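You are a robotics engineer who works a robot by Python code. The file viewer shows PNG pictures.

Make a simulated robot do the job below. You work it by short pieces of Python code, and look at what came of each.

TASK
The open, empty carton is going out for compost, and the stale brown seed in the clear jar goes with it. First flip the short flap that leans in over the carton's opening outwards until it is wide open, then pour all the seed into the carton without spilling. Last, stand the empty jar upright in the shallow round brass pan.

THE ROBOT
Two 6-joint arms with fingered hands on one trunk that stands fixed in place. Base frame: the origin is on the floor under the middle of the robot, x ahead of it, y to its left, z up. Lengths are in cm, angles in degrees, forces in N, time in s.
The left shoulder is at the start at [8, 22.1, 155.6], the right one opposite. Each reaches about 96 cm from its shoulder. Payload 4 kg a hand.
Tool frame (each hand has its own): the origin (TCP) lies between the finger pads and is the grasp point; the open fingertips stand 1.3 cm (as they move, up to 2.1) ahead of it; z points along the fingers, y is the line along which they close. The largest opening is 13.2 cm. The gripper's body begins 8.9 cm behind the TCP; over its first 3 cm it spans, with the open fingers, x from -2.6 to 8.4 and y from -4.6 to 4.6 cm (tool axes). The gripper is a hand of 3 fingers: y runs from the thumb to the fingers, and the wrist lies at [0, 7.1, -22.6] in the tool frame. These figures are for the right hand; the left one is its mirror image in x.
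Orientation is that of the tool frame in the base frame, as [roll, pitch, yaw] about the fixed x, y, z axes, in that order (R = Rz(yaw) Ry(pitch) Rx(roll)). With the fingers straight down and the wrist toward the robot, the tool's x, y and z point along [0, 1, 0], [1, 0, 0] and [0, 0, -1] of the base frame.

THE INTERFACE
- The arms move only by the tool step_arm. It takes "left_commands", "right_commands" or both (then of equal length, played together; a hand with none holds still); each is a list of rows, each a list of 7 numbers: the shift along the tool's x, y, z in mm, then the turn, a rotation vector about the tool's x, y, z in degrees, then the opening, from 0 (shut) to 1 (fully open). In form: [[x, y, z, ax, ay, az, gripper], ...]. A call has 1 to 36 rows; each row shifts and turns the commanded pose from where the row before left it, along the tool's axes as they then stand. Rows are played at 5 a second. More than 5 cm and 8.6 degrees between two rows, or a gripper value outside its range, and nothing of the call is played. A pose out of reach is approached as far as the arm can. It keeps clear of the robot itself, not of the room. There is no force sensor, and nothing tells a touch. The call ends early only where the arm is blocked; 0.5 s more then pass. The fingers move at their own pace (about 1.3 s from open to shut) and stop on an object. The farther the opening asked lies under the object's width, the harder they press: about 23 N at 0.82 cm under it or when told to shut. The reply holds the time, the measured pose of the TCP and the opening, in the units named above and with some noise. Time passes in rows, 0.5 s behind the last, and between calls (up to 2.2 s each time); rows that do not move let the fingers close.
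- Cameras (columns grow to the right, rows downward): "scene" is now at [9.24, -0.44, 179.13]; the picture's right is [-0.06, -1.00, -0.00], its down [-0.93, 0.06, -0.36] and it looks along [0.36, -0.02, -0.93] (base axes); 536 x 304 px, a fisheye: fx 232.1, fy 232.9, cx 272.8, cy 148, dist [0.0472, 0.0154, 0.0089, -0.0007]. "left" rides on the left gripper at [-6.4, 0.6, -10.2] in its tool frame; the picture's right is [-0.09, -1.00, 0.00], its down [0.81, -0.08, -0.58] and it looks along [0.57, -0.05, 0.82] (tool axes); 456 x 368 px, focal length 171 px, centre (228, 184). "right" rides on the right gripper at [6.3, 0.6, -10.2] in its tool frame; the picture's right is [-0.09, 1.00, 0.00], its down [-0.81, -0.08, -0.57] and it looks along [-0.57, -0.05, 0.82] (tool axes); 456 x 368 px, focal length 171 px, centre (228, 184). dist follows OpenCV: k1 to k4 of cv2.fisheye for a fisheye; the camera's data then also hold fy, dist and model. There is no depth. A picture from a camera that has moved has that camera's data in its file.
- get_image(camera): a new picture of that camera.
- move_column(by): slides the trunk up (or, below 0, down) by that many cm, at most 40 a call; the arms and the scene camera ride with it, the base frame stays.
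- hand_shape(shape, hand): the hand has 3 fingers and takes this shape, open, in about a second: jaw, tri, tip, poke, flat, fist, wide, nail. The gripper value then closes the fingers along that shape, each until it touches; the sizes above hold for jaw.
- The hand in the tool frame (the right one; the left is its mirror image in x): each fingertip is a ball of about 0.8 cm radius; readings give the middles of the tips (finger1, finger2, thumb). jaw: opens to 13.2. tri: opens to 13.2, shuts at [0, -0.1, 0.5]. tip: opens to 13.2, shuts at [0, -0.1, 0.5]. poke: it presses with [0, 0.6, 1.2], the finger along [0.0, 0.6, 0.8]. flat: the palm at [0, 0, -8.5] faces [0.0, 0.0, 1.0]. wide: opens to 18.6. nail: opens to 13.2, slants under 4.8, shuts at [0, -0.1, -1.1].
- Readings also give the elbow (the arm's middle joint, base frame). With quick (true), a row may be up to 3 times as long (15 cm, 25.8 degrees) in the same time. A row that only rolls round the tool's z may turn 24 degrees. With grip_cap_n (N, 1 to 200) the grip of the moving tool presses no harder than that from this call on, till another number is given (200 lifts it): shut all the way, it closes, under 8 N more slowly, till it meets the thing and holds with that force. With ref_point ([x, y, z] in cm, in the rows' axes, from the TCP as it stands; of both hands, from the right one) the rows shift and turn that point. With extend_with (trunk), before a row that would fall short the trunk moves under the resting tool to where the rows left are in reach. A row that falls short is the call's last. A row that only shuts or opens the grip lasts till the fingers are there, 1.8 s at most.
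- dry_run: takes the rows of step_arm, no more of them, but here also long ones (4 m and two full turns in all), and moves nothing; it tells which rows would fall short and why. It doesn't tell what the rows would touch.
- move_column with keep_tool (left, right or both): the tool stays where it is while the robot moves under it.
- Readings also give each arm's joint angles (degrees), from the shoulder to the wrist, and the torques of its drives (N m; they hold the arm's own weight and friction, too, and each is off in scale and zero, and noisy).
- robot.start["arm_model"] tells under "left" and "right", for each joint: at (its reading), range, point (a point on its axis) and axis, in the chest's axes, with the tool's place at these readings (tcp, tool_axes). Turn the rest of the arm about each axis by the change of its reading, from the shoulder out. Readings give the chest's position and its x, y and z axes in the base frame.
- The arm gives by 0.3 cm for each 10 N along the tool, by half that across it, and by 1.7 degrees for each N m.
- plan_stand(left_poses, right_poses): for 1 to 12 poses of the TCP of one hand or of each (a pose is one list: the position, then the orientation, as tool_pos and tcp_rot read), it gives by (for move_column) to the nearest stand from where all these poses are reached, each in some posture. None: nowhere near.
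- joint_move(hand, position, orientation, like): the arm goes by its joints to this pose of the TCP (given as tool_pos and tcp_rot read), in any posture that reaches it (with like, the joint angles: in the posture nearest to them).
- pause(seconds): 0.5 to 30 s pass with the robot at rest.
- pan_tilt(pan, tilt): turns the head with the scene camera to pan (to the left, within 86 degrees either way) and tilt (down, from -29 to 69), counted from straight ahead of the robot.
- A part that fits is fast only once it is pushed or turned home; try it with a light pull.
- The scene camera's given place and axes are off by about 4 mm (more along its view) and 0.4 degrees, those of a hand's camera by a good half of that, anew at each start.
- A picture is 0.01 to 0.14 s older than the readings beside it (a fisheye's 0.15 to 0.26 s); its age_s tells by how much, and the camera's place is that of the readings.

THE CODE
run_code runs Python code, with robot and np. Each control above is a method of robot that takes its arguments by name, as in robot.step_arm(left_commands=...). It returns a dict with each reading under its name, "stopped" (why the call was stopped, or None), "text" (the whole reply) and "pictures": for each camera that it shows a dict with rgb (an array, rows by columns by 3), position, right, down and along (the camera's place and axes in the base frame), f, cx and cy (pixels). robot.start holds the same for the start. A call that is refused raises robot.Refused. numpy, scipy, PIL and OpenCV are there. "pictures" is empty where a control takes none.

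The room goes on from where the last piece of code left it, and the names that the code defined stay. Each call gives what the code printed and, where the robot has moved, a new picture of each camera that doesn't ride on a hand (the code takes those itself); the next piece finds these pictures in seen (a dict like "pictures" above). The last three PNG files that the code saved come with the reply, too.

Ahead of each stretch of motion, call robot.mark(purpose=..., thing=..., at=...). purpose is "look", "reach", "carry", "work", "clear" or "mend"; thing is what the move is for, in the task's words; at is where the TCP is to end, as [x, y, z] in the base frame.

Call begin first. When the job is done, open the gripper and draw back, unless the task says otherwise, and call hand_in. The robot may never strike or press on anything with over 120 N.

Request:
begin()

```text
The code runs in /workdir/runs/start0.
time_s: 0.0
left_tool_pos: [60.26, 21.99, 94.1]
left_tcp_rot: [-179.9, 0.0, 90.0]
left_opening: 13.18
left_shape: jaw
left_fingertips: [[-1.14, 7.4, 0.52], [1.24, 7.48, 0.47], [0.02, -7.47, 0.46]]
left_joint angles: [0.0, 39.1, 0.0, 36.9, 0.0, -115.9, 0.0]
left_joint torques: [2.41, 20.18, 3.0, 4.64, -0.12, -0.8, 0.06]
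left_elbow: [34.47, 22.21, 129.02]
right_tool_pos: [56.93, -39.84, 94.24]
right_tcp_rot: [-179.9, 0.0, 90.1]
right_opening: 13.2
right_shape: jaw
right_fingertips: [[1.23, 7.41, 0.46], [-1.18, 7.41, 0.52], [0.01, -7.47, 0.41]]
right_joint angles: [17.8, 37.2, 0.0, 40.7, -12.5, -115.8, -19.3]
right_joint torques: [0.03, 19.7, -2.16, 5.68, -0.03, -0.4, 0.13]
right_elbow: [32.45, -30.13, 128.06]
trunk travel left (down, up): [-80.8, 3.2]
chest position: [0.51, -0.16, 155.53]
chest axes: [[1.0, 0.0, -0.0035], [0.0, 1.0, 0.0005], [0.0035, -0.0005, 1.0]]
head pan, tilt: [-3.6, 68.8]
at 0 s; pictures: scene
```

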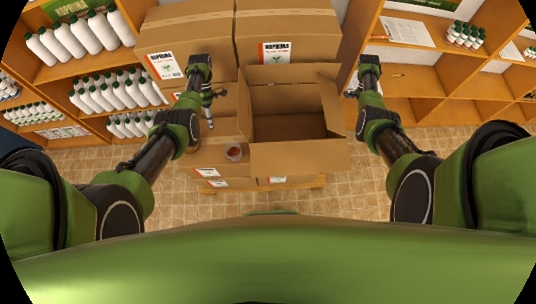

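```python
from PIL import Image
import json
print({k:v for k,v in robot.start.items() if k not in('pictures','text')})
def cam(p): return {k:(v if k!='rgb' else v.shape) for k,v in p.items()}
P0={}
for c in ['scene','left','right']:
    r=robot.get_image(camera=c)
    p=r['pictures'][c]; P0[c]=p
    print(c,cam(p))
    im=Image.fromarray(p['rgb']); s=3 if c=='scene' else 2
    im.resize((im.width*s,im.height*s),Image.LANCZOS).save(f'{c}0.png')
```

```text
{'stopped': None, 'time_s': 0.0, 'left_tool_pos': [60.26, 21.99, 94.1], 'left_tcp_rot': [-179.9, 0.0, 90.0], 'left_opening': 13.18, 'left_shape': 'jaw', 'left_fingertips': [[-1.14, 7.4, 0.52], [1.24, 7.48, 0.47], [0.02, -7.47, 0.46]], 'left_joint angles': [0.0, 39.1, 0.0, 36.9, 0.0, -115.9, 0.0], 'left_joint torques': [2.41, 20.18, 3.0, 4.64, -0.12, -0.8, 0.06], 'left_elbow': [34.47, 22.21, 129.02], 'right_tool_pos': [56.93, -39.84, 94.24], 'right_tcp_rot': [-179.9, 0.0, 90.1], 'right_opening': 13.2, 'right_shape': 'jaw', 'right_fingertips': [[1.23, 7.41, 0.46], [-1.18, 7.41, 0.52], [0.01, -7.47, 0.41]], 'right_joint angles': [17.8, 37.2, 0.0, 40.7, -12.5, -115.8, -19.3], 'right_joint torques': [0.03, 19.7, -2.16, 5.68, -0.03, -0.4, 0.13], 'right_elbow': [32.45, -30.13, 128.06], 'trunk travel left (down, up)': [-80.8, 3.2], 'chest position': [0.51, -0.16, 155.53], 'chest axes': [[1.0, 0.0, -0.0035], [0.0, 1.0, 0.0005], [0.0035, -0.0005, 1.0]], 'head pan, tilt': [-3.6, 68.8], 'arm_model': {'left': {'at': [0.0, 39.08, 0.0, 36.91, 0.0, -115.91, 0.0], 'range': [[-107.0, 107.0], [-66.0, 124.0], [0.0, 0.0], [2.0, 147.0], [-164.0, 164.0], [-115.0, 115.0], [-172.0, 172.0]], 'point': [[7.42, 22.16, 10.39], [7.46, 22.16, 0.03], [14.58, 22.16, -8.68], [34.14, 22.15, -26.59], [43.86, 22.14, -32.89], [66.44, 22.14, -38.44], [61.97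, 22.14, -43.83]], 'axis': [[-0.0035, 0.0005, 1.0], [0.0, -1.0, 0.0005], [0.0, 0.0, 0.0], [0.0, -1.0, 0.0005], [-0.9711, 0.0001, 0.2387], [0.0, -1.0, 0.0004], [0.6391, 0.0003, 0.7691]], 'slides': [False, False, False, False, False, False, False], 'tcp': [59.48, 22.13, -61.04], 'tool_axes': [[0.0, 1.0, -0.0004], [1.0, 0.0, 0.0048], [0.0048, -0.0004, -1.0]]}, 'right': {'at': [17.76, 37.2, 0.0, 40.66, -12.54, -115.8, -19.34], 'range': [[-107.0, 107.0], [-66.0, 124.0], [0.0, 0.0], [2.0, 147.0], [-164.0, 164.0], [-115.0, 115.0], [-172.0, 172.0]], 'point': [[7.42, -22.0, 10.41], [7.46, -22.01, 0.05], [13.97, -24.09, -8.89], [32.02, -29.86, -27.44], [41.47, -32.88, -33.41], [63.14, -39.82, -38.23], [58.67, -39.82, -43.62]], 'axis': [[0.0035, -0.0005, -1.0], [-0.3051, -0.9523, -0.0006], [0.0, 0.0, 0.0], [-0.3051, -0.9523, -0.0006], [0.9317, -0.2983, -0.2071], [-0.255, -0.9434, 0.2119], [-0.6383, -0.0004, -0.7697]], 'slides': [False, False, False, False, False, False, False], 'tcp': [56.2, -39.83, -60.83], 'tool_axes': [[0.0001, 1.0, -0.0005], [1.0, -0.0001, 0.0058], [0.0058, -0.0005, -1.0]]}}}
scene {'position': array([  9.24,  -0.44, 179.13]), 'right': array([-6.29e-02, -9.98e-01, -3.00e-04]), 'down': array([-0.9315,  0.0588, -0.3591]), 'along': array([ 0.3584, -0.0223, -0.9333]), 'f': 232.1, 'cx': 272.8, 'cy': 148.0, 'fy': 232.9, 'dist': array([ 0.0472,  0.0154,  0.0089, -0.0007]), 'model': 'fisheye', 'age_s': 0.18, 'rgb': (304, 536, 3)}
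left {'position': array([ 60.72,  15.64, 104.38]), 'right': array([-0.9956, -0.0938,  0.0025]), 'down': array([-0.0754,  0.8153,  0.5741]), 'along': array([-0.0559,  0.5714, -0.8188]), 'f': 170.9, 'cx': 228.0, 'cy': 184.0, 'age_s': 0.027, 'rgb': (368, 456, 3)}
right {'position': array([ 57.45, -33.6 , 104.26]), 'right': array([ 0.9956, -0.0934, -0.0018]), 'down': array([-0.0753, -0.8142,  0.5756]), 'along': array([-0.0552, -0.573 , -0.8177]), 'f': 170.9, 'cx': 228.0, 'cy': 184.0, 'age_s': 0.039, 'rgb': (368, 456, 3)}
at 0 s; pictures: scene0.png, left0.png, right0.png
```

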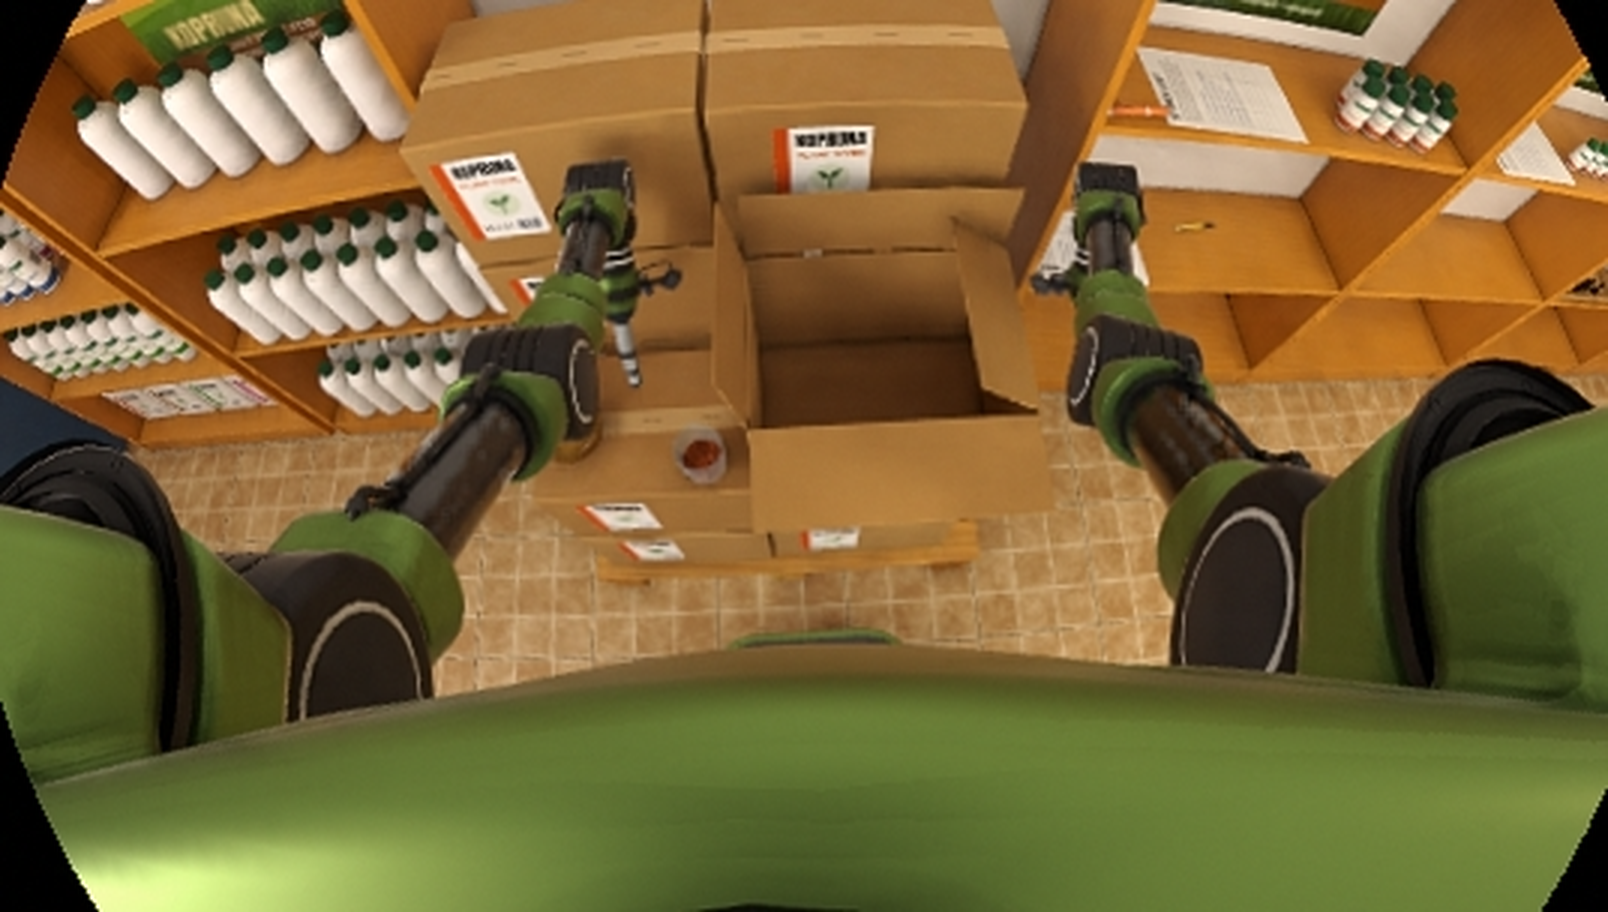

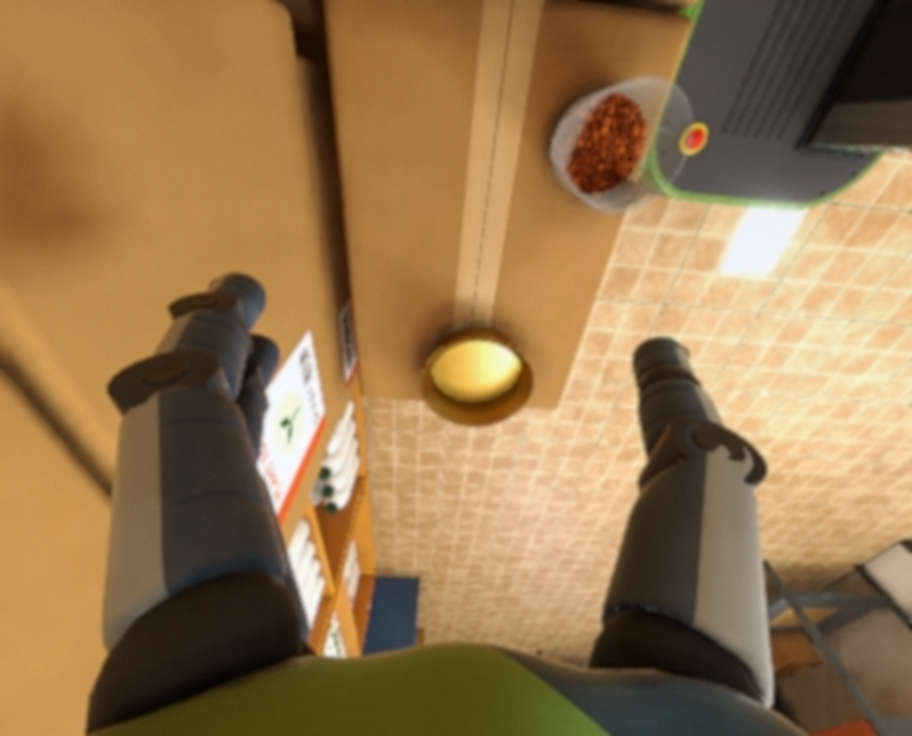

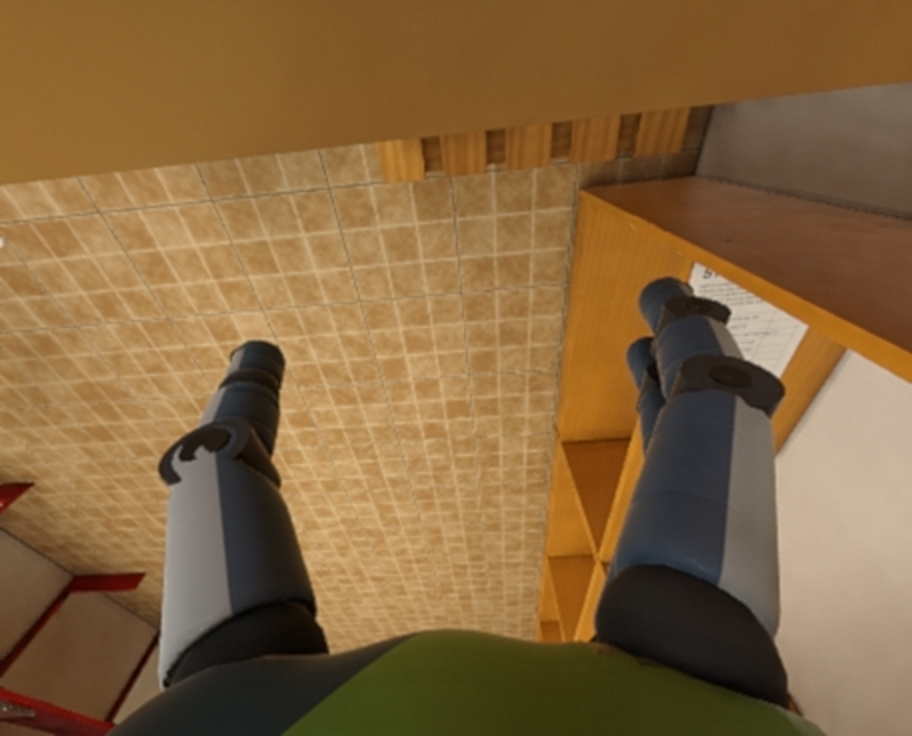

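```python
import cv2
from scipy.spatial.transform import Rotation as Rot
def ray(p,u,v):
    if p.get('model')=='fisheye':
        K=np.array([[p['f'],0,p['cx']],[0,p['fy'],p['cy']],[0,0,1]])
        xy=cv2.fisheye.undistortPoints(np.array([[[u,v]]],float),K,np.array(p['dist'],float))[0,0]
    else:
        xy=[(u-p['cx'])/p['f'],(v-p['cy'])/p['f']]
    d=xy[0]*np.array(p['right'])+xy[1]*np.array(p['down'])+np.array(p['along'])
    return np.array(p['position'],float),d/np.linalg.norm(d)
def proj(p,X):
    X=np.atleast_2d(np.array(X,float))-p['position']
    c=np.stack([X@p['right'],X@p['down'],X@p['along']],1)
    if p.get('model')=='fisheye':
        r=np.hypot(c[:,0],c[:,1]); th=np.arctan2(r,c[:,2]); k=p['dist']
        td=th*(1+k[0]*th**2+k[1]*th**4+k[2]*th**6+k[3]*th**8)
        return np.stack([p['cx']+p['f']*td*c[:,0]/r,p['cy']+p['fy']*td*c[:,1]/r],1)
    return np.stack([p['cx']+p['f']*c[:,0]/c[:,2],p['cy']+p['f']*c[:,1]/c[:,2]],1)
def onz(p,u,v,z):
    o,d=ray(p,u,v); return o+d*(z-o[2])/d[2]
def tri(*obs):
    A=np.zeros((3,3));b=np.zeros(3);R=[]
    for p,u,v in obs:
        o,d=ray(p,u,v);M=np.eye(3)-np.outer(d,d);A+=M;b+=M@o;R.append((o,d))
    X=np.linalg.solve(A,b)
    return X.round(2),[round(float(np.linalg.norm(np.cross(X-o,d))),2) for o,d in R]
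def crop(p,x0,y0,x1,y1,s,name,grid=10,pts=None):
    from PIL import ImageDraw
    im=Image.fromarray(p['rgb'][y0:y1,x0:x1]).resize(((x1-x0)*s,(y1-y0)*s),Image.BICUBIC)
    d=ImageDraw.Draw(im)
    for x in range((x0//grid+1)*grid,x1,grid):
        X=(x-x0+.5)*s; d.line([X,0,X,8],fill='cyan'); d.text((X+2,8),str(x),fill='cyan')
    for y in range((y0//grid+1)*grid,y1,grid):
        Y=(y-y0+.5)*s; d.line([0,Y,8,Y],fill='cyan'); d.text((10,Y-5),str(y),fill='cyan')
    if pts is not None:
        for u,v in pts:
            X=(u-x0+.5)*s;Y=(v-y0+.5)*s; d.ellipse([X-2,Y-2,X+2,Y+2],fill='blue')
    im.save(name)
crop(P0['scene'],225,50,365,190,8,'a.png')
crop(P0['scene'],165,100,265,200,10,'b.png')
crop(P0['left'],140,0,380,240,4,'c.png',20)
```

```text
at 0 s; pictures: a.png, b.png, c.png
```

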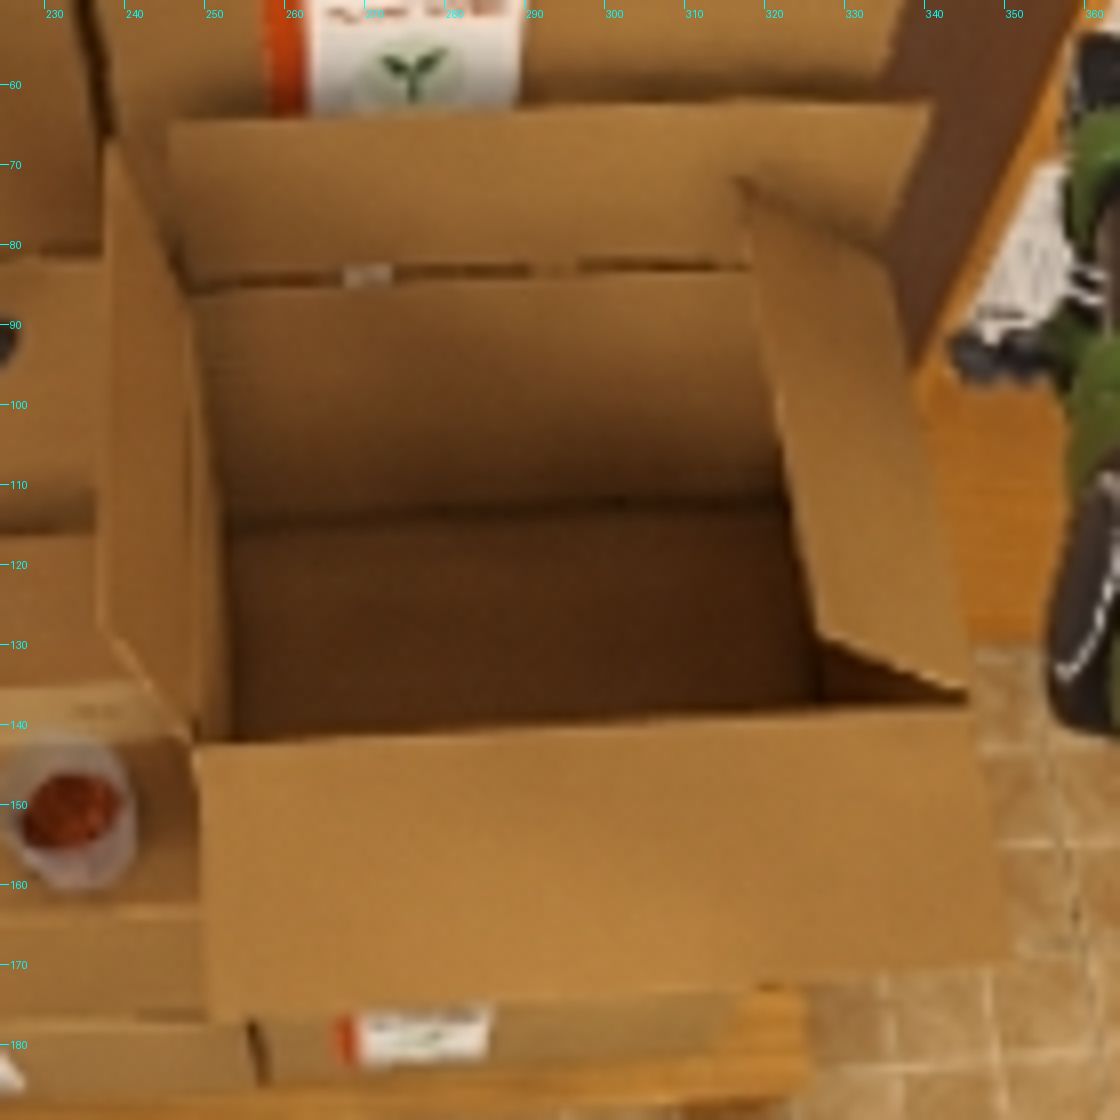

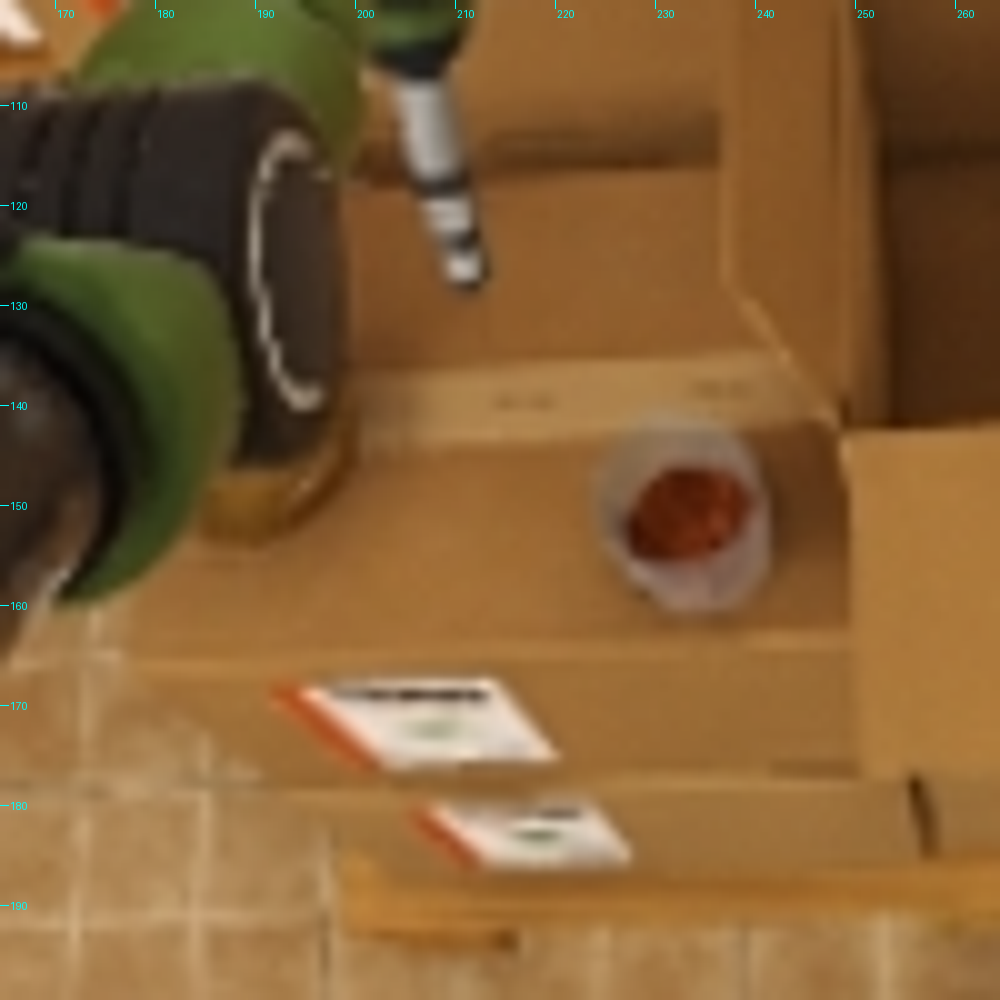

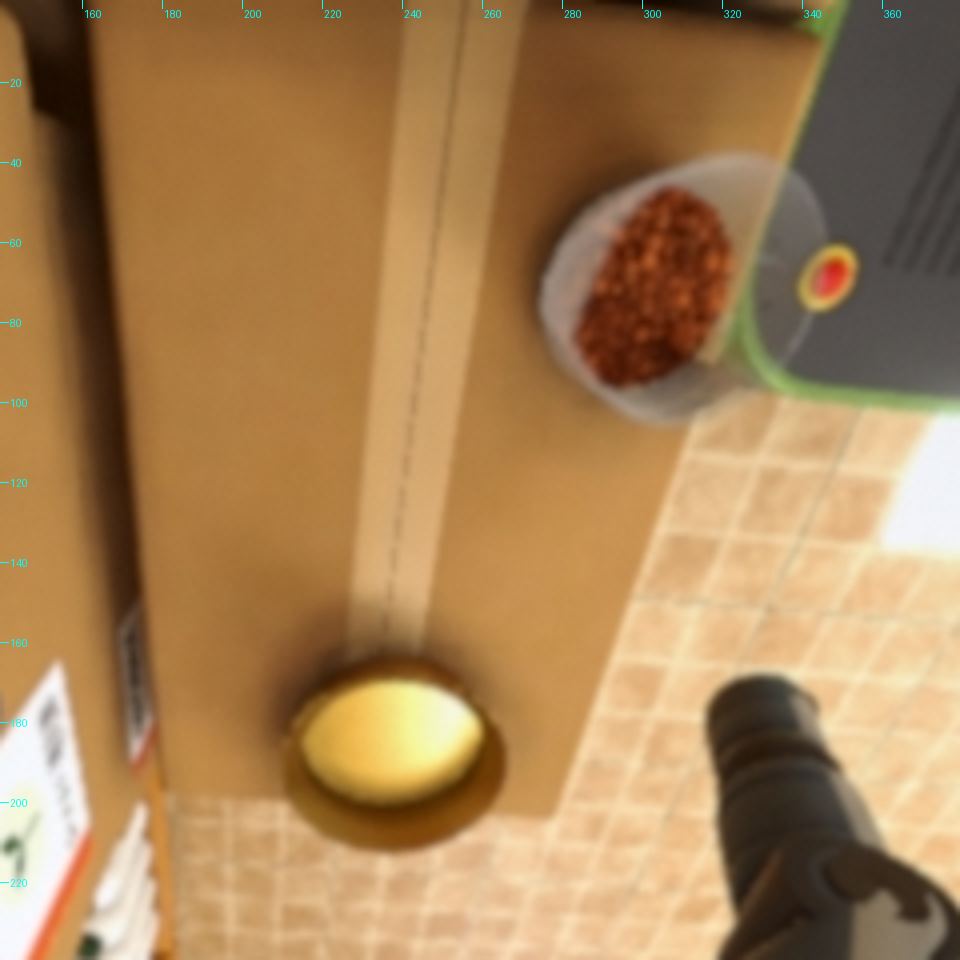

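```python
S=P0['scene'];L=P0['left'];Rr=P0['right']
print('corner',tri((S,176,166),(L,278,203.5)))
print('seed',tri((S,233.3,151),(L,303,71)))
print('pan',tri((S,189,143),(L,238,188)))
for z in [60,65,70,72,75]:
    print(z,'edge S',onz(S,180,166,z).round(1),onz(S,248,163.5,z).round(1),'L',onz(L,278,203.5,z).round(1),onz(L,344,10,z).round(1))
    print(z,'tape S',onz(S,204,140.5,z).round(1),onz(S,240,138.5,z).round(1),'L',onz(L,236,160,z).round(1),onz(L,254,10,z).round(1))
    print(z,'back S',onz(S,204,118,z).round(1),onz(S,235,116,z).round(1),'L',onz(L,180,197,z).round(1),onz(L,162,10,z).round(1))
for z in [65,70,75,80,85,90,95]:
    print(z,[onz(S,u,v,z).round(1)[:2].tolist() for u,v in [(248.5,142.5),(345.5,137.5),(335.5,82),(248,86)]])
```

```text
corner (array([44.18, 46.77, 69.  ]), [1.0, 1.0])
seed (array([49.36, 15.88, 73.99]), [0.47, 0.47])
pan (array([56.05, 40.2 , 71.08]), [0.34, 0.34])
60 edge S [47.5 49.2 60. ] [46.9 10.6 60. ] L [39.7 53.2 60. ] [40.   5.4 60. ]
60 tape S [62.  35.7 60. ] [61.8 14.8 60. ] L [56.2 38.  60. ] [56.6  7.  60. ]
60 back S [76.7 36.5 60. ] [76.5 17.7 60. ] L [73.2 53.4 60. ] [73.5  8.6 60. ]
65 edge S [45.9 47.2 65. ] [45.4 10.1 65. ] L [42.1 49.  65. ] [42.3  6.6 65. ]
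65 tape S [59.8 34.2 65. ] [59.6 14.1 65. ] L [56.7 35.5 65. ] [57.1  8.  65. ]
65 back S [73.8 35.  65. ] [73.6 16.9 65. ] L [71.8 49.1 65. ] [72.1  9.4 65. ]
70 edge S [44.3 45.1 70. ] [43.8  9.7 70. ] L [44.5 44.7 70. ] [44.7  7.7 70. ]
70 tape S [57.6 32.6 70. ] [57.4 13.5 70. ] L [57.2 32.9 70. ] [57.5  9.  70. ]
70 back S [71.  33.4 70. ] [70.8 16.1 70. ] L [70.4 44.9 70. ] [70.6 10.2 70. ]
72 edge S [43.7 44.2 72. ] [43.1  9.5 72. ] L [45.4 43.  72. ] [45.6  8.2 72. ]
72 tape S [56.7 32.  72. ] [56.5 13.2 72. ] L [57.4 31.9 72. ] [57.7  9.3 72. ]
72 back S [69.9 32.8 72. ] [69.7 15.8 72. ] L [69.8 43.2 72. ] [70.1 10.5 72. ]
75 edge S [42.7 43.  75. ] [42.2  9.2 75. ] L [46.8 40.5 75. ] [47.   8.9 75. ]
75 tape S [55.4 31.1 75. ] [55.2 12.8 75. ] L [57.7 30.4 75. ] [58.   9.9 75. ]
75 back S [68.2 31.9 75. ] [68.  15.4 75. ] L [69.  40.6 75. ] [69.2 11.  75. ]
65 [[57.0, 9.6], [56.7, -43.6], [94.3, -44.8], [93.8, 9.2]]
70 [[54.9, 9.1], [54.6, -41.7], [90.6, -42.9], [90.1, 8.8]]
75 [[52.8, 8.7], [52.6, -39.8], [86.9, -40.9], [86.4, 8.4]]
80 [[50.7, 8.3], [50.5, -37.9], [83.2, -39.0], [82.7, 8.0]]
85 [[48.6, 7.8], [48.4, -36.1], [79.4, -37.1], [79.0, 7.5]]
90 [[46.5, 7.4], [46.3, -34.2], [75.7, -35.1], [75.3, 7.1]]
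95 [[44.5, 6.9], [44.2, -32.3], [72.0, -33.2], [71.6, 6.7]]
at 0 s; pictures: none, as the robot has not moved
```

```python
from scipy.optimize import least_squares
def model(q):
    x0,x1,y0,y1,zt,yaw,fl,aR,aL,aN,aF=q  # angles from vertical, + outward
    c=np.array([(x0+x1)/2,(y0+y1)/2,0]);Rz=Rot.from_euler('z',yaw,degrees=True).as_matrix()
    s=lambda a:np.sin(np.radians(a))*fl; k=lambda a:np.cos(np.radians(a))*fl
    pts=dict(nl=[x0,y1,zt],nr=[x0,y0,zt],fr=[x1,y0,zt],fl=[x1,y1,zt],
      Rf=[x1-.5,y0-s(aR),zt+k(aR)],Rn=[x0+.5,y0-s(aR),zt+k(aR)],
      Lf=[x1-.5,y1+s(aL),zt+k(aL)],Ln=[x0+.5,y1+s(aL),zt+k(aL)],
      Nl=[x0-s(aN),y1,zt+k(aN)],Nr=[x0-s(aN),y0,zt+k(aN)],
      Fl=[x1+s(aF),y1,zt+k(aF)],Fr=[x1+s(aF),y0,zt+k(aF)],
      bfl=[x1-.4,y1-.4,70.6])
    return {n:Rz@(np.array(v)-c)+c for n,v in pts.items()}
obs=dict(nl=(248.5,142.5),nr=(345.5,137.5),fr=(335.5,82),fl=(247.5,85.5),Rf=(316.5,71.5),Rn=(327,129),Lf=(238,66),Ln=(237,128),Nl=(251,177),Nr=(351.5,169.5),Fl=(245.5,65),Fr=(341,62),bfl=(253,115))
def res(q):
    m=model(q); r=[(proj(S,m[n])[0]-obs[n]) for n in obs]
    return np.concatenate(r+[[ (q[6]-(q[1]-q[0])/2)*1.0]])
f=least_squares(res,[44,71,-32,7,96,0,13.5,-45,10,80,20]);print(f.x.round(1),res(f.x).round(1))
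M=model(f.x)
for n in M: print(n,M[n].round(1))
for z in [14,42,70,96]: print(z,onz(Rr,0,92,z).round(1),onz(Rr,455,41,z).round(1))
print(onz(Rr,190,90,14),onz(Rr,348,76,14))
```

```text
[ 43.5  70.8 -32.1   6.6  96.7  -0.1  13.1 -49.9  12.2  94.4   1.4] [ 0.5  0.5  1.   0.2 -0.9 -0.   0.5 -0.4 -0.4 -0.5 -0.2 -0.6 -0.   1.3
  0.2 -0.3 -0.8 -0.3 -0.2  0.4 -0.5 -0.3  0.6  0.1  0.4 -0.1 -0.6]
nl [43.5  6.6 96.7]
nr [ 43.4 -32.   96.7]
fr [ 70.7 -32.1  96.7]
fl [70.8  6.5 96.7]
Rf [ 70.2 -22.1 105.1]
Rn [ 43.9 -22.  105.1]
Lf [ 70.3   9.3 109.5]
Ln [ 44.    9.4 109.5]
Nl [30.5  6.6 95.7]
Nr [ 30.4 -32.   95.7]
Fl [ 71.1   6.5 109.8]
Fr [ 71.  -32.1 109.8]
bfl [70.4  6.1 70.6]
14 [-50.3 -34.4  14. ] [149.7 -34.7  14. ]
42 [-16.9 -34.2  42. ] [121.1 -34.4  42. ]
70 [ 16.6 -33.9  70. ] [ 92.5 -34.   70. ]
96 [ 47.6 -33.7  96. ] [ 65.9 -33.7  96. ]
[ 38.73114714 -41.9102874   14.        ] [110.21957658 -43.06698387  14.        ]
at 0 s; pictures: none, as the robot has not moved
```

```python
def Rm(rpy): return Rot.from_euler('xyz',rpy,degrees=True).as_matrix()
st=robot.start
tl=np.array(st['left_tool_pos'])+Rm(st['left_tcp_rot'])@np.array(st['left_fingertips'][2])
print('thumb',tl,proj(S,tl),'rcam',proj(S,Rr['position']),'lcam',proj(S,L['position']))
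print('shelf corner',onz(Rr,291,95,0),onz(Rr,280,220,0))
crop(S,190,75,240,135,14,'a.png',5,pts=np.vstack([proj(S,tl),proj(S,L['position'])]))
crop(S,215,130,255,170,20,'b.png',5)
im=L['rgb'][25:120,260:360].astype(float)
crop(L,260,25,360,120,10,'c.png',10)
```

```text
thumb [52.78920853 22.01       93.6530383 ] [[212.67037947 127.45929908]] rcam [[348.74610935  97.40808053]] lcam [[223.29515759  95.99880516]]
shelf corner [ 9.01819584e+01 -5.07029374e+01 -1.42108547e-14] [  92.13425376 -149.21823464    0.        ]
at 0 s; pictures: a.png, b.png, c.png
```

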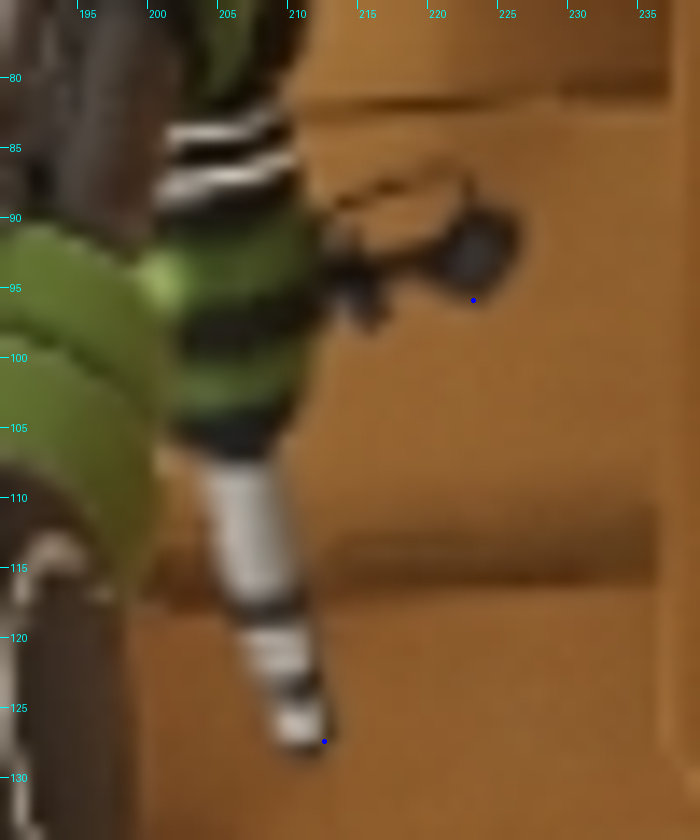

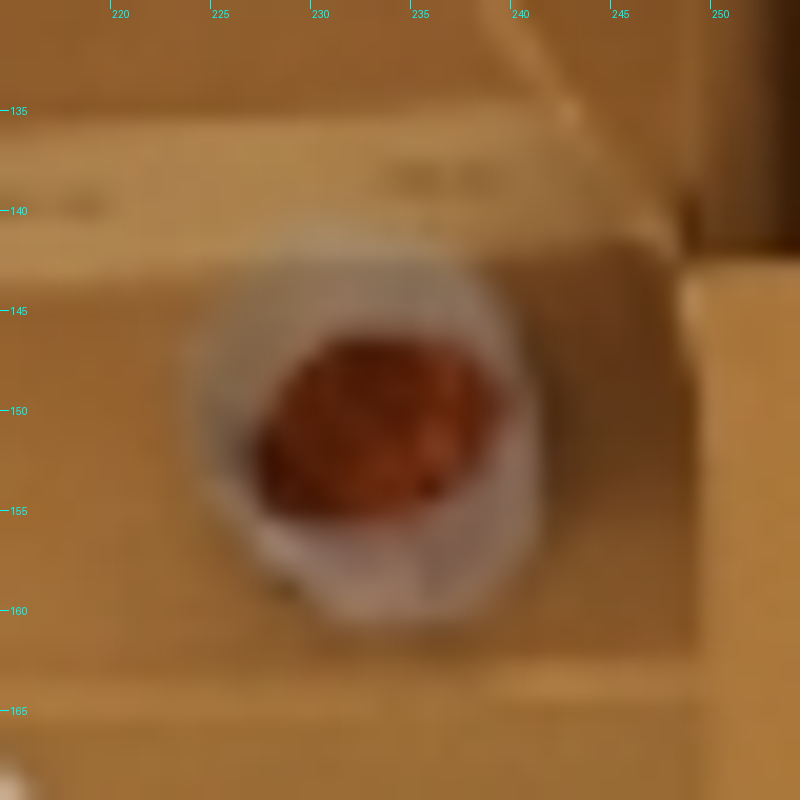

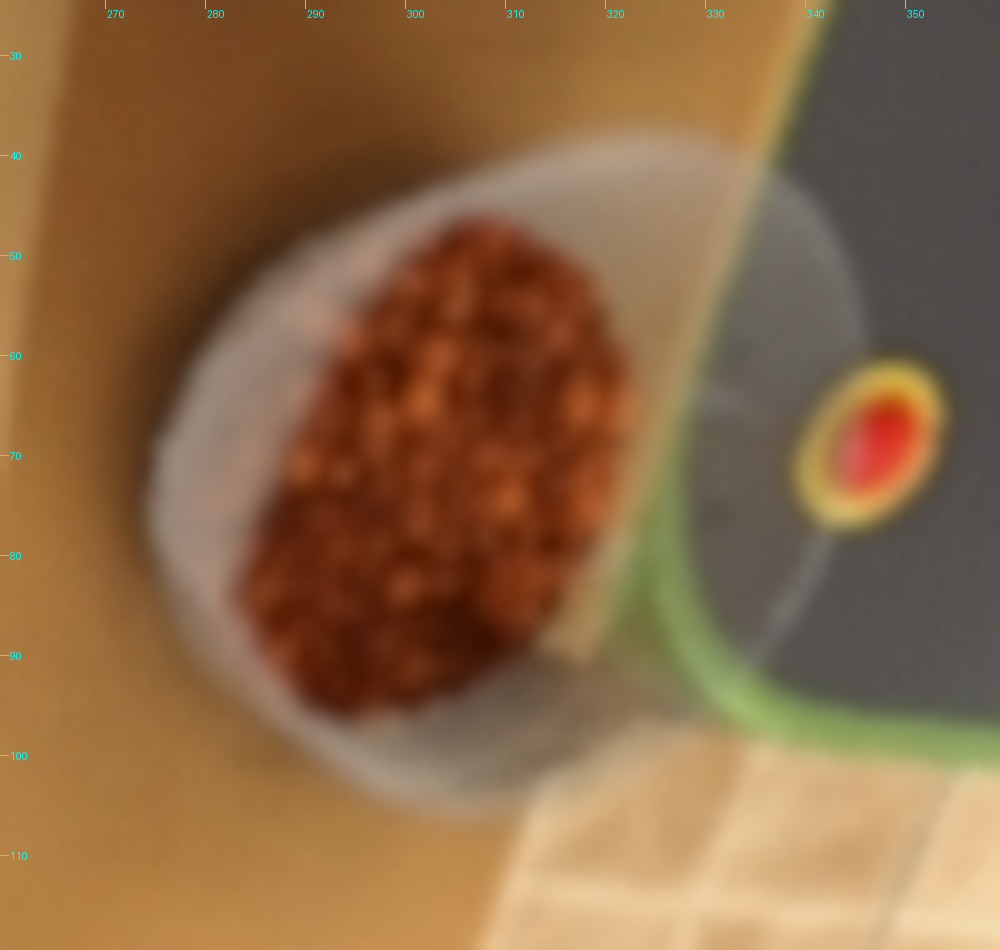

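```python
def fixS(p):
    p=dict(p); p['cx']=p['cx']-1.4; p['cy']=p['cy']-0.6; return p
S=fixS(P0['scene'])
def circ(c,r,z,n=200):
    t=np.linspace(0,2*np.pi,n); return np.stack([c[0]+r*np.cos(t),c[1]+r*np.sin(t),np.full(n,z)],1)
def cres(p,pts,c,r,z):
    out=[]
    for u,v in pts:
        X=onz(p,u,v,z); out.append((np.hypot(X[0]-c[0],X[1]-c[1])-r)*p['f']/np.linalg.norm(X-p['position']))
    return out
Lb=[(274,75),(276,65),(283,54),(277,86)]
Lr=[(283,83),(288,67),(295,56),(305,46),(325,37.5),(337,42),(344,52),(346,60),(342,79),(334,91),(320,101),(305,106.5),(292,100)]
Sb=[(234,161),(231,160),(239,159.5),(241.7,155)]
Sr=[(223.7,148),(225,144.5),(230,140.7),(236,142),(239.5,146),(232,155.7),(228,155.5),(236.5,154)]
for zb in [68.5,69.5,70.5]:
    def rj(q):
        return np.array(cres(L,Lb,q[:2],q[2],zb)+cres(L,Lr,q[:2],q[3],q[4])+cres(S,Sb,q[:2],q[2],zb)+cres(S,Sr,q[:2],q[3],q[4]))
    f=least_squares(rj,[49,15.5,4,4,80]);print(zb,f.x.round(2),np.sqrt(np.mean(f.fun**2)).round(2),f.fun.round(1))
f=least_squares(res,[44,71,-32,7,96,0,13.5,-45,10,80,20]);print(f.x.round(1)); M=model(f.x)
crop(L,200,150,280,225,12,'a.png',10)
crop(S,175,130,210,165,20,'b.png',5)

AM=st['arm_model']; chest0=np.array(st['chest position']); CA=np.array(st['chest axes']).T
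def fk(h,q,chest=chest0):
    m=AM[h]; R=np.eye(3); t=np.zeros(3); pts=[]
    for i in range(7):
        a=np.array(m['axis'][i]); p=np.array(m['point'][i]); pts.append(chest+CA@(R@p+t))
        if i==2: continue
        Ri=Rot.from_rotvec(a/np.linalg.norm(a)*np.radians(q[i]-m['at'][i])).as_matrix()
        t=R@(p-Ri@p)+t; R=R@Ri
    return chest+CA@(R@np.array(m['tcp'])+t), CA@R@np.array(m['tool_axes']).T, np.array(pts)
def ik(h,pos,R,q0,chest=chest0):
    idx=[0,1,3,4,5,6]
    def r(x):
        q=np.zeros(7);q[idx]=x;p,Rq,_=fk(h,q,chest)
        return np.concatenate([p-pos,Rot.from_matrix(Rq@R.T).as_rotvec()*30])
    f=least_squares(r,np.array(q0,float)[idx]); q=np.zeros(7);q[idx]=f.x
    return q,float(np.linalg.norm(f.fun))
for h in['left','right']:
    print(fk(h,AM[h]['at'])[:2])
```

```text
68.5 [49.06 15.75  3.4   3.82 77.41] 0.57 [-0.1  0.   0.3 -0.6  1.8 -0.1 -0.9 -1.   0.1  0.1  0.3  0.6  0.3 -0.3
 -1.4  0.3 -0.1  0.2  0.1  0.3  0.4  0.4  0.4  0.4 -0.4 -0.2 -0.2  0.4
 -0.3]
69.5 [49.05 15.75  3.61  3.83 77.38] 0.59 [ 0.   0.2  0.1 -0.8  1.8 -0.  -0.9 -1.   0.1  0.1  0.3  0.6  0.3 -0.3
 -1.4  0.3 -0.1  0.3  0.   0.5  0.3  0.4  0.4  0.5 -0.4 -0.2 -0.3  0.3
 -0.3]
70.5 [49.03 15.75  3.82  3.83 77.34] 0.62 [ 0.2  0.3 -0.1 -1.1  1.9 -0.  -0.9 -1.   0.1  0.1  0.3  0.6  0.3 -0.3
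 -1.4  0.3 -0.1  0.5  0.   0.7  0.3  0.4  0.4  0.5 -0.4 -0.2 -0.3  0.3
 -0.4]
[ 43.1  70.3 -32.5   6.   96.8  -0.2  13.  -50.   12.5  93.8   1.4]
(array([59.77636 , 22.00052 , 94.292885]), array([[-1.4000000e-06,  1.0000168e+00,  1.3000000e-03],
       [ 1.0000002e+00, -2.4000000e-06,  1.0000000e-04],
       [ 1.0000000e-04,  1.3000000e-03, -1.0000170e+00]]))
(array([ 56.497095, -39.959585,  94.483385]), array([[ 9.82500000e-05,  1.00002030e+00,  2.30000000e-03],
       [ 1.00000025e+00, -1.02900000e-04,  0.00000000e+00],
       [-3.50000000e-07,  2.29995000e-03, -1.00002055e+00]]))
at 0 s; pictures: a.png, b.png
```

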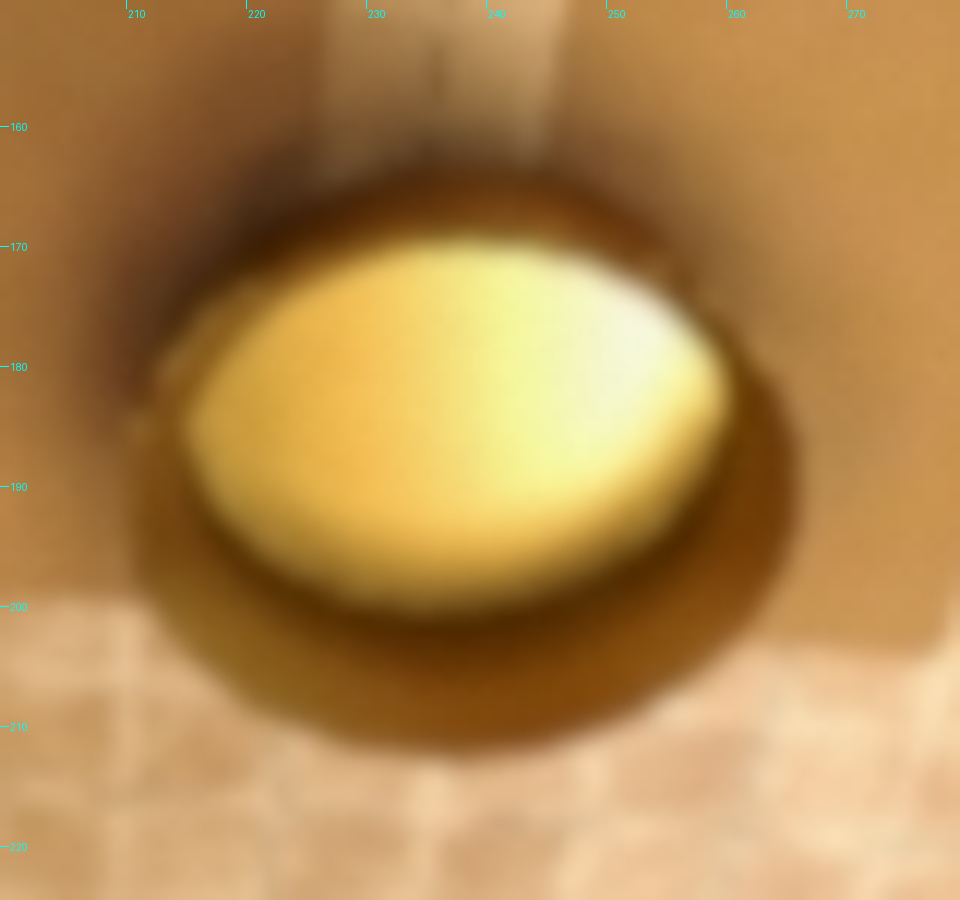

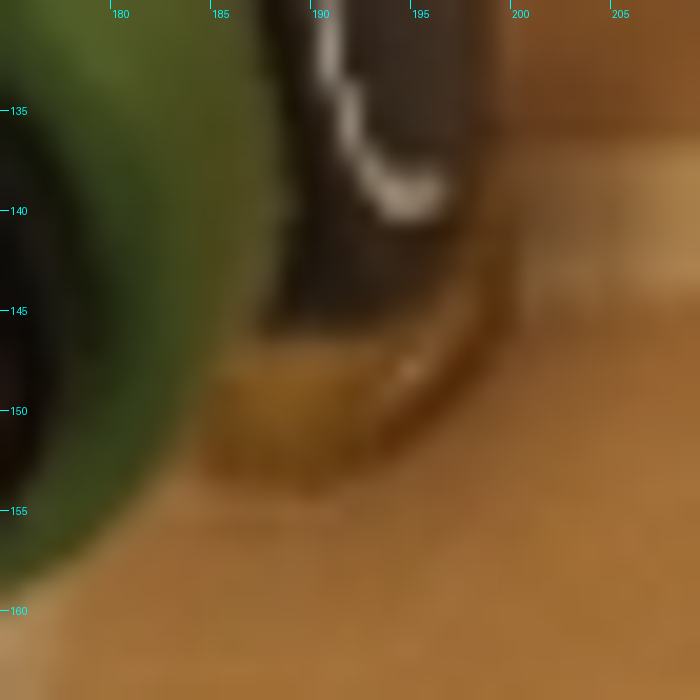

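```python
Pr=[(238,169),(225,172),(210,191),(215,204),(225,210.5),(238,212.7),(250,209.5),(261,203),(266,191),(262,180),(250,171)]
Pb=[(238,164),(225,167),(250,166.5)]
Pf=[(215,185),(222,197),(236,201.5),(250,197),(260.5,183)]
PSb=[(186,154),(190,154.3),(195,151.7),(199,147.5),(200.5,143)]
for zb in [69,70,71]:
    def rp(q):
        return np.array(cres(L,Pr,q[:2],q[2],q[3])+cres(L,Pb,q[:2],q[4],zb)+cres(L,Pf,q[:2],q[4]-.3,zb+.4)+cres(S,PSb,q[:2],q[4],zb))
    f=least_squares(rp,[56,39,6,73,6]);print(zb,f.x.round(2),np.sqrt(np.mean(f.fun**2)).round(2),f.fun.round(1))
def Rx(a): return Rot.from_euler('x',a,degrees=True).as_matrix()
def Ry(a): return Rot.from_euler('y',a,degrees=True).as_matrix()
def Rz(a): return Rot.from_euler('z',a,degrees=True).as_matrix()
Rdown=np.array([[0,1,0],[1,0,0],[0,0,-1.]])
Rside=np.array([[0,0,1],[0,1,0],[-1,0,0.]])  # left hand, z ahead, y left, camera up
def RL(yaw,pitch): return Rz(yaw)@Ry(pitch)@Rside
print('flap')
for tilt in [0,15,25,35,45]:
    q=AM['right']['at']
    for pos in [(57,-38,110),(57,-19,110),(57,-20,102),(57,-33,108),(57,-44,96)]:
        q,e=ik('right',np.array(pos),Ry(-tilt)@Rdown,q);print(tilt,pos,q.round(0),round(e,2))
print('jar')
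for dz in [0,-10,-20,-30]:
  for yaw in [-30,-50,-70]:
    for pit in [20,35]:
        q,e=ik('left',np.array([49,15.7,75.5]),RL(yaw,pit),[20,20,0,50,-60,-60,-30],chest0+[0,0,dz]);print(dz,yaw,pit,q.round(0),round(e,2))
```

```text
69 [56.02 40.09  6.47 72.68  5.79] 0.46 [-0.  -0.1  0.3  0.2 -0.1 -0.  -0.8  0.6  0.5 -0.3 -0.1 -0.5 -0.2 -0.
  0.3  0.1  0.1 -0.8  1.3 -0.4 -0.2 -0.6  0.   0.5]
70 [56.11 39.43  6.29 73.53  5.67] 0.49 [-0.  -0.   0.4  0.3  0.  -0.  -0.9  0.5  0.3 -0.4 -0.2 -0.5 -0.2 -0.2
  0.3  0.  -0.2 -1.1  1.   0.9  0.9  0.   0.   0.1]
71 [56.2  38.76  6.11 74.39  5.55] 0.78 [ 0.   0.   0.6  0.5  0.1 -0.  -0.9  0.3  0.2 -0.5 -0.3 -0.6 -0.2 -0.3
  0.3 -0.1 -0.5 -1.5  0.7  2.1  2.   0.7  0.2 -0.3]
flap
0 (57, -38, 110) [  16.   35.    0.   71.  -17. -144.  -26.] 0.0
0 (57, -19, 110) [  -3.   31.    0.   77.    4. -148.    6.] 0.0
0 (57, -20, 102) [  -2.   29.    0.   67.    2. -136.    3.] 0.0
0 (57, -33, 108) [  11.   32.    0.   72.  -12. -143.  -18.] 0.0
0 (57, -44, 96) [  21.   42.    0.   35.  -15. -114.  -23.] 0.0
15 (57, -38, 110) [  18.   26.    0.   88.  -11. -137.  -24.] 0.0
15 (57, -19, 110) [  -4.   22.    0.   93.    2. -141.    5.] 0.0
15 (57, -20, 102) [  -2.   19.    0.   84.    1. -128.    3.] 0.0
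15 (57, -33, 108) [  12.   23.    0.   89.   -7. -136.  -16.] 0.0
15 (57, -44, 96) [  24.   27.    0.   62.  -11. -112.  -26.] 0.0
25 (57, -38, 110) [  19.   20.    0.   97.   -6. -131.  -23.] 0.0
25 (57, -19, 110) [  -4.   16.    0.  102.    1. -133.    5.] 0.0
25 (57, -20, 102) [  -3.   13.    0.   93.    1. -121.    3.] 0.0
25 (57, -33, 108) [  13.   17.    0.   98.   -4. -129.  -16.] 0.0
25 (57, -44, 96) [  25.   20.    0.   72.   -7. -106.  -27.] 0.0
35 (57, -38, 110) [  21.   14.    0.  104.   -2. -122.  -22.] 0.0
35 (57, -19, 110) [  -4.   10.    0.  109.    0. -124.    5.] 0.0
35 (57, -20, 102) [  -3.    7.    0.  100.    0. -111.    3.] 0.0
35 (57, -33, 108) [  15.   11.    0.  104.   -1. -120.  -15.] 0.0
35 (57, -44, 96) [ 28.  14.   0.  80.  -2. -98. -28.] 0.0
45 (57, -38, 110) [  23.    8.    0.  109.    2. -112.  -22.] 0.0
45 (57, -19, 110) [  -5.    4.    0.  114.   -0. -113.    5.] 0.0
45 (57, -20, 102) [ -3.   0.   0. 104.  -0. -99.   3.] 0.0
45 (57, -33, 108) [  16.    5.    0.  109.    1. -109.  -15.] 0.0
45 (57, -44, 96) [ 30.   9.   0.  84.   2. -88. -30.] 0.0
jar
0 -30 20 [ 20.  16.   0.  12.  80. -73. -46.] 4.54
0 -30 35 [ 17.  18.   0.  12.  74. -68. -33.] 1.19
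0 -50 20 [ 22.  20.   0.  12.  61. -82. -45.] 6.95
0 -50 35 [ 19.  23.   0.  12.  55. -78. -33.] 3.64
0 -70 20 [ 20.  25.   0.  12.  46. -90. -46.] 9.75
0 -70 35 [ 17.  27.   0.  12.  41. -86. -36.] 6.36
-10 -30 20 [ 22.   1.   0.  49.  76. -83. -26.] 0.0
-10 -30 35 [ 18.  -3.   0.  65.  65. -81.  -3.] 0.0
-10 -50 20 [ 24.  20.   0.  20.  61. -94. -41.] 0.0
-10 -50 35 [ 20.   8.   0.  51.  55. -96. -14.] 0.0
-10 -70 20 [  21.   29.    0.   12.   46. -100.  -46.] 3.07
-10 -70 35 [  18.   26.    0.   23.   41. -101.  -32.] 0.0
-20 -30 20 [ 22. -10.   0.  81.  75. -88.  -6.] 0.0
-20 -30 35 [ 18. -10.   0.  91.  64. -89.  14.] 0.0
-20 -50 20 [  24.    2.    0.   69.   66. -108.  -14.] 0.0
-20 -50 35 [  20.   -0.    0.   80.   58. -108.    3.] 0.0
-20 -70 20 [  22.   16.    0.   51.   54. -120.  -27.] 0.0
-20 -70 35 [  18.   11.    0.   67.   49. -121.  -10.] 0.0
-30 -30 20 [ 22. -15.   0. 103.  75. -93.  10.] 0.0
-30 -30 35 [ 18. -13.   0. 109.  64. -96.  29.] 0.0
-30 -50 20 [  24.   -3.    0.   92.   73. -114.    4.] 0.0
-30 -50 35 [  20.   -2.    0.   99.   64. -116.   19.] 0.0
-30 -70 20 [  22.    9.    0.   78.   67. -130.   -5.] 0.0
-30 -70 35 [  18.    8.    0.   87.   60. -131.    7.] 0.0
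at 0 s; pictures: none, as the robot has not moved
```

```python
from scipy.spatial.transform import Slerp
from scipy.interpolate import PchipInterpolator, CubicSpline
def Rpour(yaw,pit,th,lift=0):
    return Rz(yaw)@Ry(lift)@Rx(th)@Ry(pit)@Rside
for dz in [-13,-18]:
    ch=chest0+[0,0,dz]; q=[20,8,0,51,55,-96,-14]; pit=25
    print('dz',dz)
    for nm,pos,R in [('pre',(42,22.7,80),RL(-45,pit)),('grasp',(49,15.7,75.5),RL(-45,pit)),('up',(49,18,100),RL(-30,pit)),('up2',(52,17,118),RL(-20,pit)),('over',(55,6,119),RL(-20,pit)),
        ('p0',(56,-6,112),Rpour(-20,pit,20)),('p45',(56,-7,109),Rpour(-20,pit,45,5)),('p90',(56,-8,107),Rpour(-20,pit,90,10)),('p120',(56,-8,107),Rpour(-20,pit,120,10)),('p150',(56,-8,107),Rpour(-20,pit,150,10)),
        ]:
        q,e=ik('left',np.array(pos),R,q,ch); pts=fk('left',q,ch)[2]
        a=R@(RL(0,pit).T@[0,0,1])
        print(nm,q.round(0),round(e,2),'elb',pts[3].round(0),'wr',pts[5].round(0),'tilt',np.degrees(np.arccos(a[2])).round(0),a.round(2))
    for yaw in [-20,0,20]:
        q,e=ik('left',np.array([56,39.5,76]),RL(yaw,pit),[20,8,0,51,55,-96,-14],ch);print('pan',yaw,q.round(0),round(e,2))
```

```text
dz -13
code8:14: RuntimeWarning: invalid value encountered in arccos
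  print(nm,q.round(0),round(e,2),'elb',pts[3].round(0),'wr',pts[5].round(0),'tilt',np.degrees(np.arccos(a[2])).round(0),a.round(2))
pre [  39.   -4.    0.   74.   56. -115.  -18.] 0.0 elb [  9.  23. 105.] wr [33. 42. 90.] tilt nan [ 0. -0.  1.]
grasp [ 23.   4.   0.  56.  63. -97. -18.] 0.0 elb [ 14.  24. 105.] wr [40. 35. 85.] tilt nan [ 0. -0.  1.]
up [  25.  -13.    0.  116.   73. -101.   27.] 0.0 elb [  4.  20. 105.] wr [ 35.  34. 110.] tilt nan [0. 0. 1.]
up2 [ 18.  -2.   0. 139.  70. -98.  64.] 0.0 elb [ 10.  23. 105.] wr [ 35.  31. 128.] tilt 0.0 [ 0. -0.  1.]
over [ -4.   2.   0. 137.  54. -85.  73.] 0.0 elb [ 13.  22. 105.] wr [ 38.  20. 129.] tilt 0.0 [ 0. -0.  1.]
p0 [-31.   3.   0. 125.  22. -73.  70.] 0.0 elb [ 13.  19. 105.] wr [ 38.   4. 123.] tilt 20.0 [-0.12 -0.32  0.94]
p45 [-39.   6.   0. 119.   0. -83.  63.] 0.0 elb [ 14.  17. 106.] wr [ 37.  -2. 122.] tilt 45.0 [-0.18 -0.69  0.7 ]
p90 [-50.   9.   0. 106. -35. -92.  45.] 0.0 elb [ 14.  14. 106.] wr [ 35. -10. 118.] tilt 90.0 [-0.34 -0.94  0.  ]
p120 [-54.   8.   0.  99. -57. -88.  33.] 0.0 elb [ 13.  15. 106.] wr [ 33. -12. 112.] tilt 119.0 [-0.38 -0.78 -0.49]
p150 [-53.   5.   0.  92. -79. -81.  22.] 0.0 elb [ 12.  17. 105.] wr [ 33. -11. 106.] tilt 149.0 [-0.31 -0.42 -0.85]
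pan -20 [ 45.  31.   0.  15.  64. -89. -31.] 0.0
pan 0 [ 42.   8.   0.  51.  76. -76. -11.] 0.0
pan 20 [ 33.  -1.   0.  63.  87. -52.  -5.] 0.0
dz -18
pre [  39.   -7.    0.   86.   60. -120.   -9.] 0.0 elb [  7.  21. 100.] wr [33. 42. 90.] tilt nan [ 0. -0.  1.]
grasp [  23.   -1.    0.   71.   65. -102.   -9.] 0.0 elb [ 11.  23. 100.] wr [40. 35. 85.] tilt nan [ 0. -0.  1.]
up [  25.  -11.    0.  124.   75. -104.   36.] 0.0 elb [  5.  21. 100.] wr [ 35.  34. 110.] tilt nan [0. 0. 1.]
up2 [  18.    5.    0.  143.   72. -101.   74.] 0.0 elb [ 15.  24. 101.] wr [ 35.  31. 128.] tilt 0.0 [ 0. -0.  1.]
over [ -4.   9.   0. 140.  54. -91.  81.] 0.0 elb [ 18.  21. 101.] wr [ 38.  20. 129.] tilt 0.0 [ 0. -0.  1.]
p0 [-31.   8.   0. 129.  21. -82.  73.] 0.0 elb [ 16.  17. 101.] wr [ 38.   4. 123.] tilt 20.0 [-0.12 -0.32  0.94]
p45 [-39.  11.   0. 123.   0. -92.  64.] 0.0 elb [ 16.  15. 101.] wr [ 37.  -2. 122.] tilt 45.0 [-0.18 -0.69  0.7 ]
p90 [-50.  12.   0. 111. -35. -98.  40.] 0.0 elb [ 15.  13. 102.] wr [ 35. -10. 118.] tilt 90.0 [-0.34 -0.94  0.  ]
p120 [-54.   9.   0. 105. -57. -93.  26.] 0.0 elb [ 14.  14. 101.] wr [ 33. -12. 112.] tilt 119.0 [-0.38 -0.78 -0.49]
p150 [-53.   5.   0. 100. -78. -83.  14.] 0.0 elb [ 12.  16. 101.] wr [ 33. -11. 106.] tilt 149.0 [-0.31 -0.42 -0.85]
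pan -20 [ 45.  16.   0.  50.  65. -98. -11.] 0.0
pan 0 [ 42.   3.   0.  68.  74. -79.   0.] 0.0
pan 20 [ 33.  -5.   0.  77.  80. -53.   8.] 0.0
at 0 s; pictures: none, as the robot has not moved
```

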